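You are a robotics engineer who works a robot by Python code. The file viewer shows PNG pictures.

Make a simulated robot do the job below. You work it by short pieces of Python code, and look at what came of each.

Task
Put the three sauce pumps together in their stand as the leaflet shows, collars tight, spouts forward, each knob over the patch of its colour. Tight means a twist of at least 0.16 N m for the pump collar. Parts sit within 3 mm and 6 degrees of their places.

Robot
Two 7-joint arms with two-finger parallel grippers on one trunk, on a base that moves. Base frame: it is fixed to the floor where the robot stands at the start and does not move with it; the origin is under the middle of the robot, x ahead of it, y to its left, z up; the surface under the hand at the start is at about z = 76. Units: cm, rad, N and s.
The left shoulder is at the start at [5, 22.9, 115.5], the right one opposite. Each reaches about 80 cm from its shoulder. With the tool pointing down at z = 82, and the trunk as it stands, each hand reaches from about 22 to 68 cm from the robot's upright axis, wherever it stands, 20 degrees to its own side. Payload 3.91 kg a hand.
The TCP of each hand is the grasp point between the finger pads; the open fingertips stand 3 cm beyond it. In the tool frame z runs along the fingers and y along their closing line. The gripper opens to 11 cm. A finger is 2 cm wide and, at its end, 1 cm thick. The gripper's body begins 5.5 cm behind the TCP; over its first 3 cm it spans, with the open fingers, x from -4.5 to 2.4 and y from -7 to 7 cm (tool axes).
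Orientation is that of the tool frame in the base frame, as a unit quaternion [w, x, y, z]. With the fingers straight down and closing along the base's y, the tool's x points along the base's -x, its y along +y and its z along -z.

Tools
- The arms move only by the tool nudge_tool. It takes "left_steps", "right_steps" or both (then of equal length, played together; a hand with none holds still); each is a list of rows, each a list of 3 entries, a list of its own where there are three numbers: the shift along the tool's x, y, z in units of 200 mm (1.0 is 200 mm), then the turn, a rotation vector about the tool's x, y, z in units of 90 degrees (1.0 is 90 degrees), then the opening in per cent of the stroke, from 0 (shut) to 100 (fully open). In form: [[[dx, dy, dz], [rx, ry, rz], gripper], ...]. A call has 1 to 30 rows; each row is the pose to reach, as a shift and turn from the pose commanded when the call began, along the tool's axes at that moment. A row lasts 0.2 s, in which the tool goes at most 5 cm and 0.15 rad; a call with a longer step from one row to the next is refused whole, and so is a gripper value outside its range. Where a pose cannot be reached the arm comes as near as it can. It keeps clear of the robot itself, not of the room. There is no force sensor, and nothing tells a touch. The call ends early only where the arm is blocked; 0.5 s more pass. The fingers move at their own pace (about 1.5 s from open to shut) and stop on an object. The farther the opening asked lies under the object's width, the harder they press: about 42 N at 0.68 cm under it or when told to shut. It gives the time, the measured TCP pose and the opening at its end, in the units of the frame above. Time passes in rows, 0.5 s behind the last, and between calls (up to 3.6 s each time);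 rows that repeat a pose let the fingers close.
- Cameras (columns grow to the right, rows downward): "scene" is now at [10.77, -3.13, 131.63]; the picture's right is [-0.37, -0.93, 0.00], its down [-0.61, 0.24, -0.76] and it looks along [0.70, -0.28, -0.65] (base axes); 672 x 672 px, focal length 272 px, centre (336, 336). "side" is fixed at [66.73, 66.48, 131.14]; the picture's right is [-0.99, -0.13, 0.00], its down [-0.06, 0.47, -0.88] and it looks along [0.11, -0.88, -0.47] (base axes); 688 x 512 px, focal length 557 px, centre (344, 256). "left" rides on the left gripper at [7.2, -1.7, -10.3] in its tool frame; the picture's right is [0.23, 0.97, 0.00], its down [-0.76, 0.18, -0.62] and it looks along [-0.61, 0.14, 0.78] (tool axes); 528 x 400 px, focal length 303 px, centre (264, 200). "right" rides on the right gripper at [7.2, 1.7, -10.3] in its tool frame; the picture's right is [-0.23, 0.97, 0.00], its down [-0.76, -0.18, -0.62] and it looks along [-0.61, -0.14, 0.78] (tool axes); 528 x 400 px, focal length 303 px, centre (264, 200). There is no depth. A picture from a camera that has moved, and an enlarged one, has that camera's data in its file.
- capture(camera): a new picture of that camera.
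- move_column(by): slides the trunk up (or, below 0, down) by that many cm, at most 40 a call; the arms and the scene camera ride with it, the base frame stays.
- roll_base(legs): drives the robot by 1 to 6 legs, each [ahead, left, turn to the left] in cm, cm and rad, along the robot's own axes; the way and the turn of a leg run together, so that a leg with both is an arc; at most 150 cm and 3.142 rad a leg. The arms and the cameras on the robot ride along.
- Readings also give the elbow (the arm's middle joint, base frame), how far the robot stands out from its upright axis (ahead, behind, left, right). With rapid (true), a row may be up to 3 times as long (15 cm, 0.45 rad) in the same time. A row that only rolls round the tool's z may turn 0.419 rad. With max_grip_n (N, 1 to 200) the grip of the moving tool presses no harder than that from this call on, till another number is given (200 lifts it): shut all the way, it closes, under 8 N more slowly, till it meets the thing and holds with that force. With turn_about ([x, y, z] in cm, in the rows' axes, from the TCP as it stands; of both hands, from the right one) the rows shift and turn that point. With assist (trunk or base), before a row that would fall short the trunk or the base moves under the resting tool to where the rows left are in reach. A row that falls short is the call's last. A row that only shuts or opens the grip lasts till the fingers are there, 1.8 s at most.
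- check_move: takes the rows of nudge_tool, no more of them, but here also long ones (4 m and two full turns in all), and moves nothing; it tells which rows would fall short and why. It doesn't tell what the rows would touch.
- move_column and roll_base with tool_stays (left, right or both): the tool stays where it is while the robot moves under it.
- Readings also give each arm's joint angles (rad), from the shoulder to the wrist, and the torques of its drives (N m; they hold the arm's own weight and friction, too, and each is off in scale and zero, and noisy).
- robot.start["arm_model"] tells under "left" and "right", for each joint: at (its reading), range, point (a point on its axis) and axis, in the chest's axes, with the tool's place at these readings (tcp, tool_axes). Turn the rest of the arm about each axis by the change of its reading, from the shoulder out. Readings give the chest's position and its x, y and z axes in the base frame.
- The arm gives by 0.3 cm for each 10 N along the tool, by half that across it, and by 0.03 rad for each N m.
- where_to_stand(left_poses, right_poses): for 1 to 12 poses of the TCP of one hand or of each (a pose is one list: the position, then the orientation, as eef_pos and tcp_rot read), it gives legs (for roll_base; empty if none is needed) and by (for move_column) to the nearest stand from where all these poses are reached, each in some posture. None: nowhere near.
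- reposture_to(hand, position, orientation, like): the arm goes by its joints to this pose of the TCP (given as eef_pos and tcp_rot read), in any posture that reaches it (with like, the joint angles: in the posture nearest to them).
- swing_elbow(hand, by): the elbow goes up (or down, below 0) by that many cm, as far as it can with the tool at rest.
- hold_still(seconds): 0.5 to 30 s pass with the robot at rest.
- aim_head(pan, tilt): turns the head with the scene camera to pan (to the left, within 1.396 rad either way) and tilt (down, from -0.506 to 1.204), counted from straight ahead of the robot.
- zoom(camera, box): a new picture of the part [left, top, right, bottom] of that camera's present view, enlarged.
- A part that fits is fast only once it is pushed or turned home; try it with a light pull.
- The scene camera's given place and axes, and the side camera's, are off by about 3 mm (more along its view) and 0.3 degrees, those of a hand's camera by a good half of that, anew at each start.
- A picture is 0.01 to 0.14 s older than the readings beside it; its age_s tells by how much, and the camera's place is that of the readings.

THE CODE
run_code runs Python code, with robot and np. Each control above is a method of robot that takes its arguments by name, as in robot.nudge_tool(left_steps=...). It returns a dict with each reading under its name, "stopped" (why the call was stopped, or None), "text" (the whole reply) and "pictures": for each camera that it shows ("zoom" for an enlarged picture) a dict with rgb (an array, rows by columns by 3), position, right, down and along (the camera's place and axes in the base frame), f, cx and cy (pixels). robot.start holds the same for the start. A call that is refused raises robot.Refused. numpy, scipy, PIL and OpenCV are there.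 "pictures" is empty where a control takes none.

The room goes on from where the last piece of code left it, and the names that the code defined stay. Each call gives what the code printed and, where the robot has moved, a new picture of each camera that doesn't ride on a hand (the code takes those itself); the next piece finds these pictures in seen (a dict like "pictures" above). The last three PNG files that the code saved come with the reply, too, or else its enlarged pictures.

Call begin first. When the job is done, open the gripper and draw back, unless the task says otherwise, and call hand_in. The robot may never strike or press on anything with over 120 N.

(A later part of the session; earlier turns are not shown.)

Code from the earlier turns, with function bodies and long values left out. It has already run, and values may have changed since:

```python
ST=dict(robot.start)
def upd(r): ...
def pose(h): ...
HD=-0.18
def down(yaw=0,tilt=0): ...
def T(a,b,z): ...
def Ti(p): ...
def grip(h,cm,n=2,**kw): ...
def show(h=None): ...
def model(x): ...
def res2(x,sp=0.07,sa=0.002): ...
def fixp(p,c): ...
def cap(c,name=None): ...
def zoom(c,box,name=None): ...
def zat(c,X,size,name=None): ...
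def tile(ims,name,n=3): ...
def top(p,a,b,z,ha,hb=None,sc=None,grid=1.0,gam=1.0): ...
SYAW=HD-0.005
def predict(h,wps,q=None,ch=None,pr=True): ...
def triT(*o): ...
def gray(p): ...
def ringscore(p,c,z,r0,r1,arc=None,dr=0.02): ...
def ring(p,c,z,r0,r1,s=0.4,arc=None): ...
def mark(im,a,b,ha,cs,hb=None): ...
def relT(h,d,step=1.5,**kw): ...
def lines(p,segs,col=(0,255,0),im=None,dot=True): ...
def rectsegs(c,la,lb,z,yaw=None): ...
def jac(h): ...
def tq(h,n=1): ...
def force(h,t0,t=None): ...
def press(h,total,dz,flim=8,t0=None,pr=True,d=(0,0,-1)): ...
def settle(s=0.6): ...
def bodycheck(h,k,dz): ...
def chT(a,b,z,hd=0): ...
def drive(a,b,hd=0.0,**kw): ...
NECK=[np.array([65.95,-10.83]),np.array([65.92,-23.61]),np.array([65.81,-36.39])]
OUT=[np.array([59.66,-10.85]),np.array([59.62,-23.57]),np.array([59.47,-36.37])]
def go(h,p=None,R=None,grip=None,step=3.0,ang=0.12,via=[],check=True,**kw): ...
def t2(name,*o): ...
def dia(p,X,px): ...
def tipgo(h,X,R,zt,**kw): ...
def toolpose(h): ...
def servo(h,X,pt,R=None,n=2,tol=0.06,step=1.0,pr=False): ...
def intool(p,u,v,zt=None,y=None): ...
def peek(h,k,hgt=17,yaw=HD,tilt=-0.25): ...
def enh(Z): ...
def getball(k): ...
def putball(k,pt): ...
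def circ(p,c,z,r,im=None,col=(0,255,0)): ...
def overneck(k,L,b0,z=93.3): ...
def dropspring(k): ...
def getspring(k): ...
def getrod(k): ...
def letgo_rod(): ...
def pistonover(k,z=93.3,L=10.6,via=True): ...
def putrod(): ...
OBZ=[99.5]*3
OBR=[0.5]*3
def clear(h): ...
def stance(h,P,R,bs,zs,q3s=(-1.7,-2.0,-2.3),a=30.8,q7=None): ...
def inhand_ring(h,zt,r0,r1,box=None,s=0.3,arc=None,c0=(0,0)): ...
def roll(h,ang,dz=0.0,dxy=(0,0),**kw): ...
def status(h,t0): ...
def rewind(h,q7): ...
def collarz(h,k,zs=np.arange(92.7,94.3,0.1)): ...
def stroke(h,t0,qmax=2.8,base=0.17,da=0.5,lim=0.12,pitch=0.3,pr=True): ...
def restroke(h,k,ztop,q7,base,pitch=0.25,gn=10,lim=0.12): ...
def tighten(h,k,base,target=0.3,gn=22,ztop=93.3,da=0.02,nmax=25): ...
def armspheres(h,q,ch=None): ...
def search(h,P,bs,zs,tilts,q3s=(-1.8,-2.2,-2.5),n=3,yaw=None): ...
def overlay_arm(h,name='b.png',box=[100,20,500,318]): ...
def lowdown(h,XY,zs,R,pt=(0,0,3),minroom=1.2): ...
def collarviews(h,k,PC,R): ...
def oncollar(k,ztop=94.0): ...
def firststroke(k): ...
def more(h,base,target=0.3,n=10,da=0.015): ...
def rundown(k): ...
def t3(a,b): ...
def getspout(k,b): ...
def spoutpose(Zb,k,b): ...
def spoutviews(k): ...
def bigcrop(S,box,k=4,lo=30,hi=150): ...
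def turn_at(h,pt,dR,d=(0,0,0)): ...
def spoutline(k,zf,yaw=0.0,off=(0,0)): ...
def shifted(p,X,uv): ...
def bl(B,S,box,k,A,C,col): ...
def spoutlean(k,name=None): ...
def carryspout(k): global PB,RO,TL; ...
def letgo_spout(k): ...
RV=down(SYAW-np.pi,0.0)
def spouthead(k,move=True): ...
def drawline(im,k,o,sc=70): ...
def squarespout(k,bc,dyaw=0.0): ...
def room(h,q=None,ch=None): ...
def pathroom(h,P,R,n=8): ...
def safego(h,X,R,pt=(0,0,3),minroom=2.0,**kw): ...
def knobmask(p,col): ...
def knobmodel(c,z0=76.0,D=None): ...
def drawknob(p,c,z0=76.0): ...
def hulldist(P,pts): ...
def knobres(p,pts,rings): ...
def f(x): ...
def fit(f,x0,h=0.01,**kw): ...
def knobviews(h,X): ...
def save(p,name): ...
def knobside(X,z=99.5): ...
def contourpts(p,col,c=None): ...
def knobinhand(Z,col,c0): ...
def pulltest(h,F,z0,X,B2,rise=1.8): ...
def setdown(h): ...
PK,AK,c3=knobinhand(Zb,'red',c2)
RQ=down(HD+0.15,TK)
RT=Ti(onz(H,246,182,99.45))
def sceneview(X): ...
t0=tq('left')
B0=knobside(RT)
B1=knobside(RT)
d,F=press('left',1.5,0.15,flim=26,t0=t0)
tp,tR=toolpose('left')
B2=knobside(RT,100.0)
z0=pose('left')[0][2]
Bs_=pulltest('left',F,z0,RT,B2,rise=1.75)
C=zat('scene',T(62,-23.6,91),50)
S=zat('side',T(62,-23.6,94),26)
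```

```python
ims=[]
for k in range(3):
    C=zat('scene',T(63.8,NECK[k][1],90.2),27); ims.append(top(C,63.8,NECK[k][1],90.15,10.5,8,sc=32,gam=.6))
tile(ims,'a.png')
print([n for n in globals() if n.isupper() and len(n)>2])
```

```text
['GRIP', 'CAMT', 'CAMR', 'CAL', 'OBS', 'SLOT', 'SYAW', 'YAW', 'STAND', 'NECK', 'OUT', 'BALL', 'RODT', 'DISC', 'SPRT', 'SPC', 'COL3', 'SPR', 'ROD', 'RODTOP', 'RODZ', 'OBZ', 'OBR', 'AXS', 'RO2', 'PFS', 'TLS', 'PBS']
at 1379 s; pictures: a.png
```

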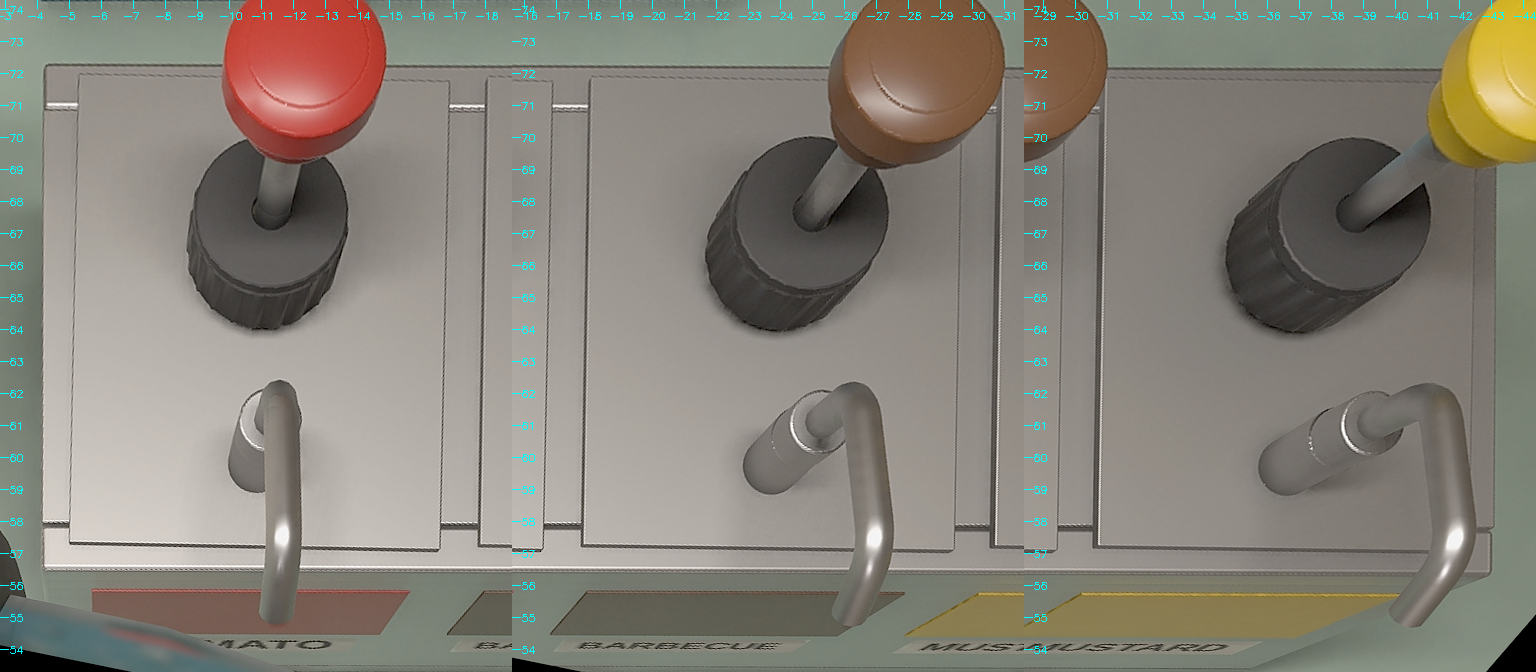

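```python
x,y,th=ST['robot x, y, heading']; drive(30.3,4.5,hd=th-HD)
upd(robot.move_column(by=127-ST['chest position'][2]))
safego('right',[76,-27,112],down(HD-1.8,0.3),minroom=4,grip=60)
safego('right',[62,-33,108],down(SYAW-np.pi,0.15),minroom=4)
ims=[]
for k in (2,1,0):
    safego('right',[59.0,OUT[k][1]+1.7,107],RV,pt=(0,0,0),minroom=4); settle()
    H,o,im=spouthead(k,move=False); ims.append(drawline(im,k,o))
tile(ims[::-1],'a.png'); show('right')
```

```text
at [30.6   4.47  0.  ] 0.0040000000000000036
to [ 76 -27 112] room [23.25 29.9  15.59 23.8 ] q [ 1.84  0.9  -1.73  1.73 -1.55  1.85 -0.54]
to [ 62 -33 108] room [18.27 30.46 12.33 24.86] q [ 1.81  1.49 -1.73  2.12 -1.42  1.75  0.64]
to [ 59.  -34.6 107. ] room [15.05 36.46 11.99 31.  ] q [ 1.83  1.73 -1.84  2.3  -1.61  1.59  0.58]
cam [ 66.25 -36.5  117.51]
ferrule top [ 59.29 -36.46]
to [ 59.  -21.9 107. ] room [15.05 27.26 11.99 21.67] q [ 1.79  1.34 -1.84  2.47 -1.59  1.5   1.13]
cam [ 66.19 -23.6  117.35]
ferrule top [ 59.27 -23.53]
to [ 59.   -8.9 107. ] room [15.02 19.59 13.95 13.49] q [ 1.49  0.8  -1.53  2.42 -1.62  1.6   1.63]
cam [ 66.33 -10.67 117.39]
ferrule top [ 59.31 -10.69]
right p [ 56.51 -19.38 107.13] T [ 59.07  -8.95 107.13] yaw 2.959 z-axis [-0.01  0.01 -1.  ] gap 6.53 q [1.726, 0.785, -1.778, 2.41, -1.566, 1.419, 1.62] elbow T [ 58.4  -38.7  130.58]
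base [30.92, -1.05, -0.176] chest [30.68, -0.85, 127.2] out [45.8, 29.5, 49.6, 49.8] t 1394.2
at 1394 s; pictures: scene, side, a.png
```

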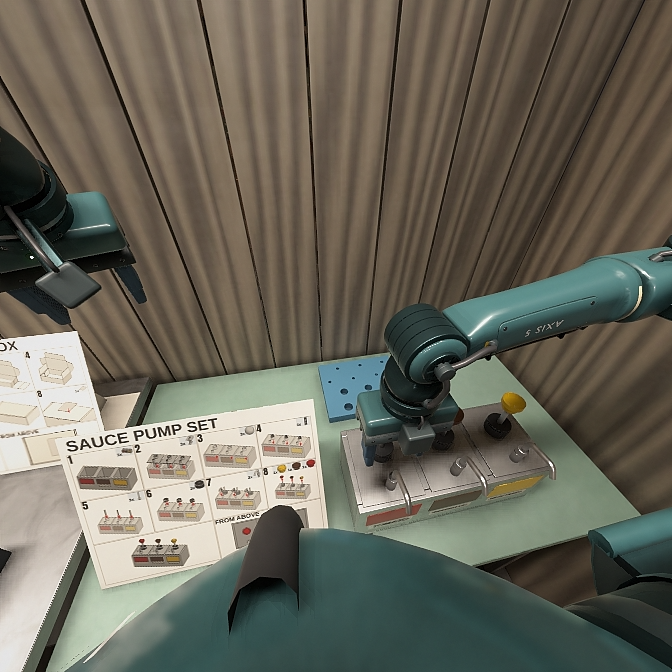

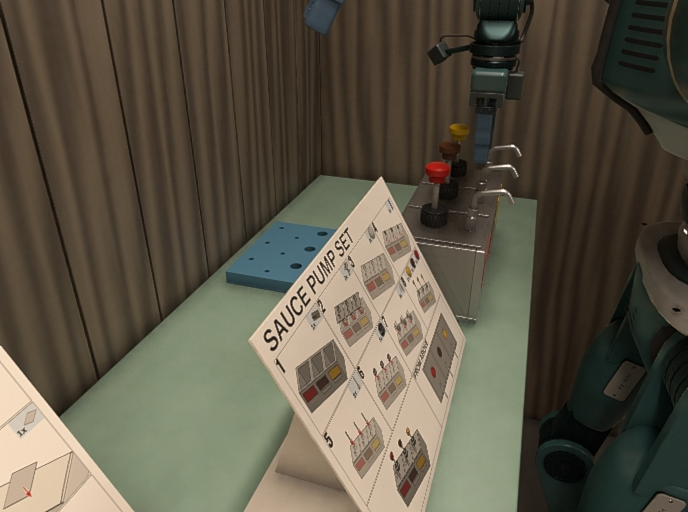

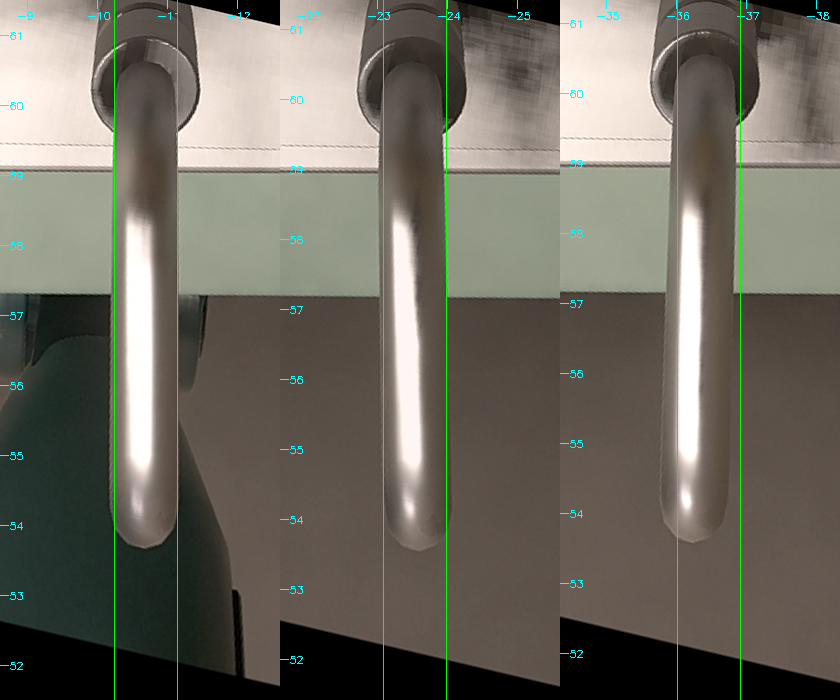

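```python
safego('right',[62,-16,114],down(SYAW-np.pi,0.2),pt=(0,0,0),minroom=4)
safego('right',[76,-26,116],down(HD-1.8,0.3),minroom=4); safego('right',[80,-30,122],down(HD-0.4,0.6),minroom=4)
print(grip('right',11,n=2,max_grip_n=200),grip('left',11,n=2,max_grip_n=200)); clear('left'); clear('right')
x,y,th=ST['robot x, y, heading']; drive(8,4.5,hd=th-HD); settle(2.0); show()
S=cap('side'); S0=robot.start['pictures']['side']['rgb']
tile([S0,S['rgb']],'a.png')
C=zat('scene',T(62,-23.6,89),52); save(C,'b.png'); save(zat('side',T(62,-23.6,95),27),'c.png')
```

```text
to [ 62 -16 114] room [15.81 20.29 18.01 14.08] q [ 1.84  1.   -1.68  2.21 -1.19  1.65  1.22]
to [ 76 -26 116] room [21.96 26.46 18.43 19.31] q [ 1.87  0.87 -1.67  1.7  -1.51  1.94 -0.54]
to [ 80 -30 122] room [27.45 32.65 15.57 26.36] q [ 2.18  1.16 -1.84  2.   -1.79  1.52 -1.94]
10.91 10.95
left room rods/leaflet/wall [44.43 32.74 83.81] hand-leaflet 22.6
right room rods/leaflet/wall [28.24 38.11 15.45] hand-leaflet 31.9
at [7.84 4.67 0.  ] 0.0020000000000000018
left p [ 53.4   14.95 127.93] T [ 49.86  24.27 127.93] yaw 0.215 z-axis [ 0.47  0.1  -0.88] gap 10.95 q [2.513, 0.75, -2.026, 2.079, -1.382, 1.48, -1.566] elbow T [ 27.22  47.5  145.97]
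right p [ 49.56 -38.58 124.43] T [ 55.67 -29.08 124.43] yaw -0.579 z-axis [ 0.47 -0.31 -0.83] gap 10.91 q [2.168, 1.157, -1.831, 2.004, -1.801, 1.527, -1.937] elbow T [ 24.76 -45.85 134.67]
base [8.51, 3.2, -0.178] chest [8.49, 3.16, 127.05] out [52.7, 29.5, 49.6, 57.2] t 1407.7
at 1408 s; pictures: scene, side, a.png, b.png, c.png
```

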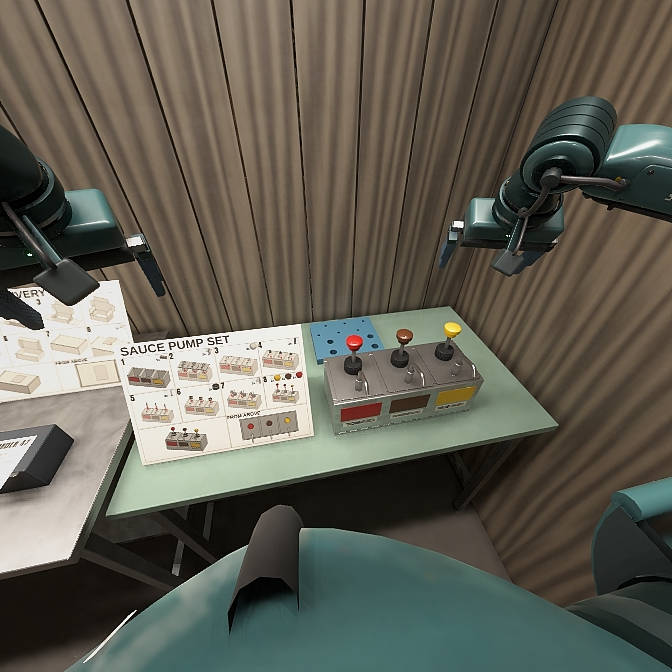

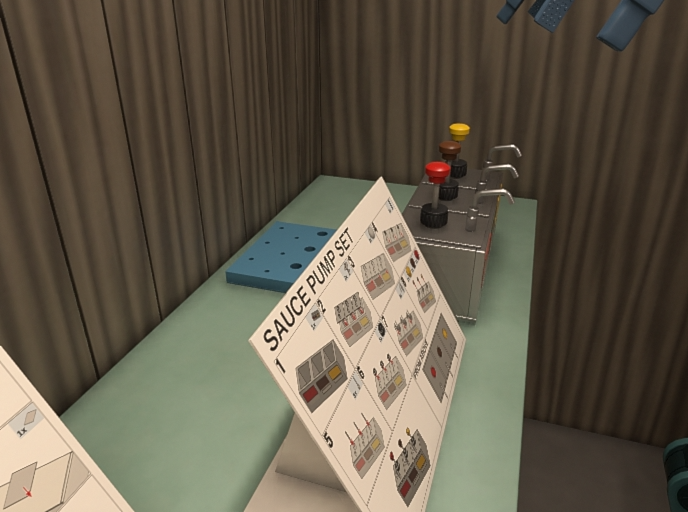

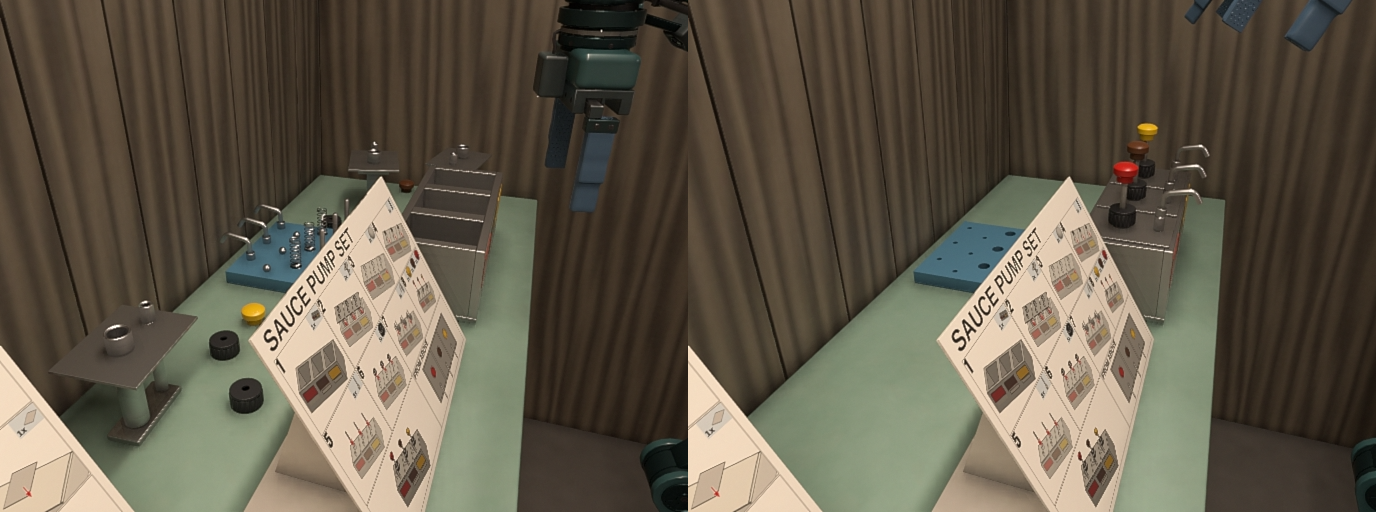

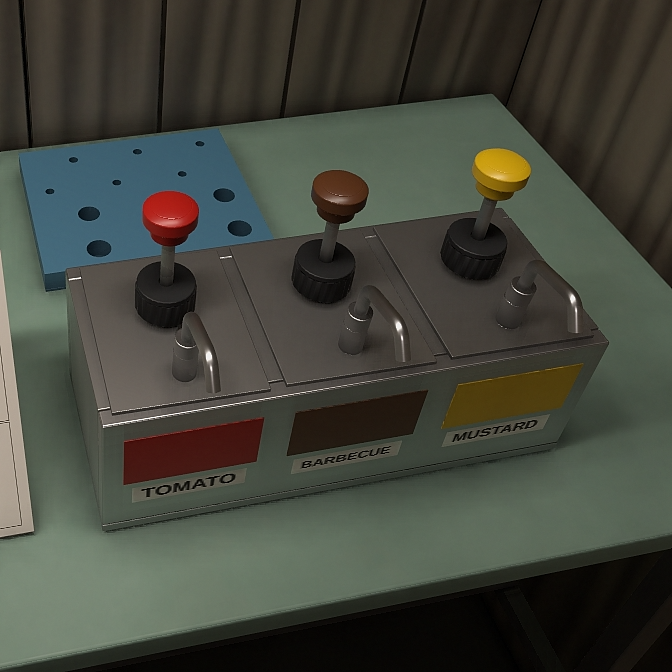

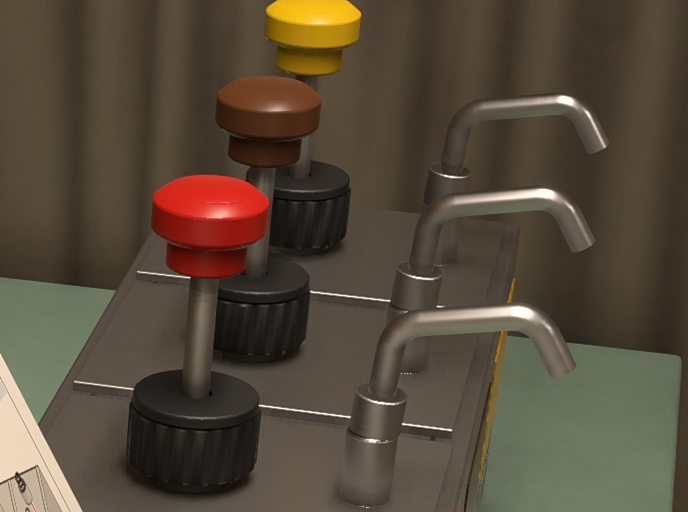

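Request:
hand_in()

```text
Handed in.
```

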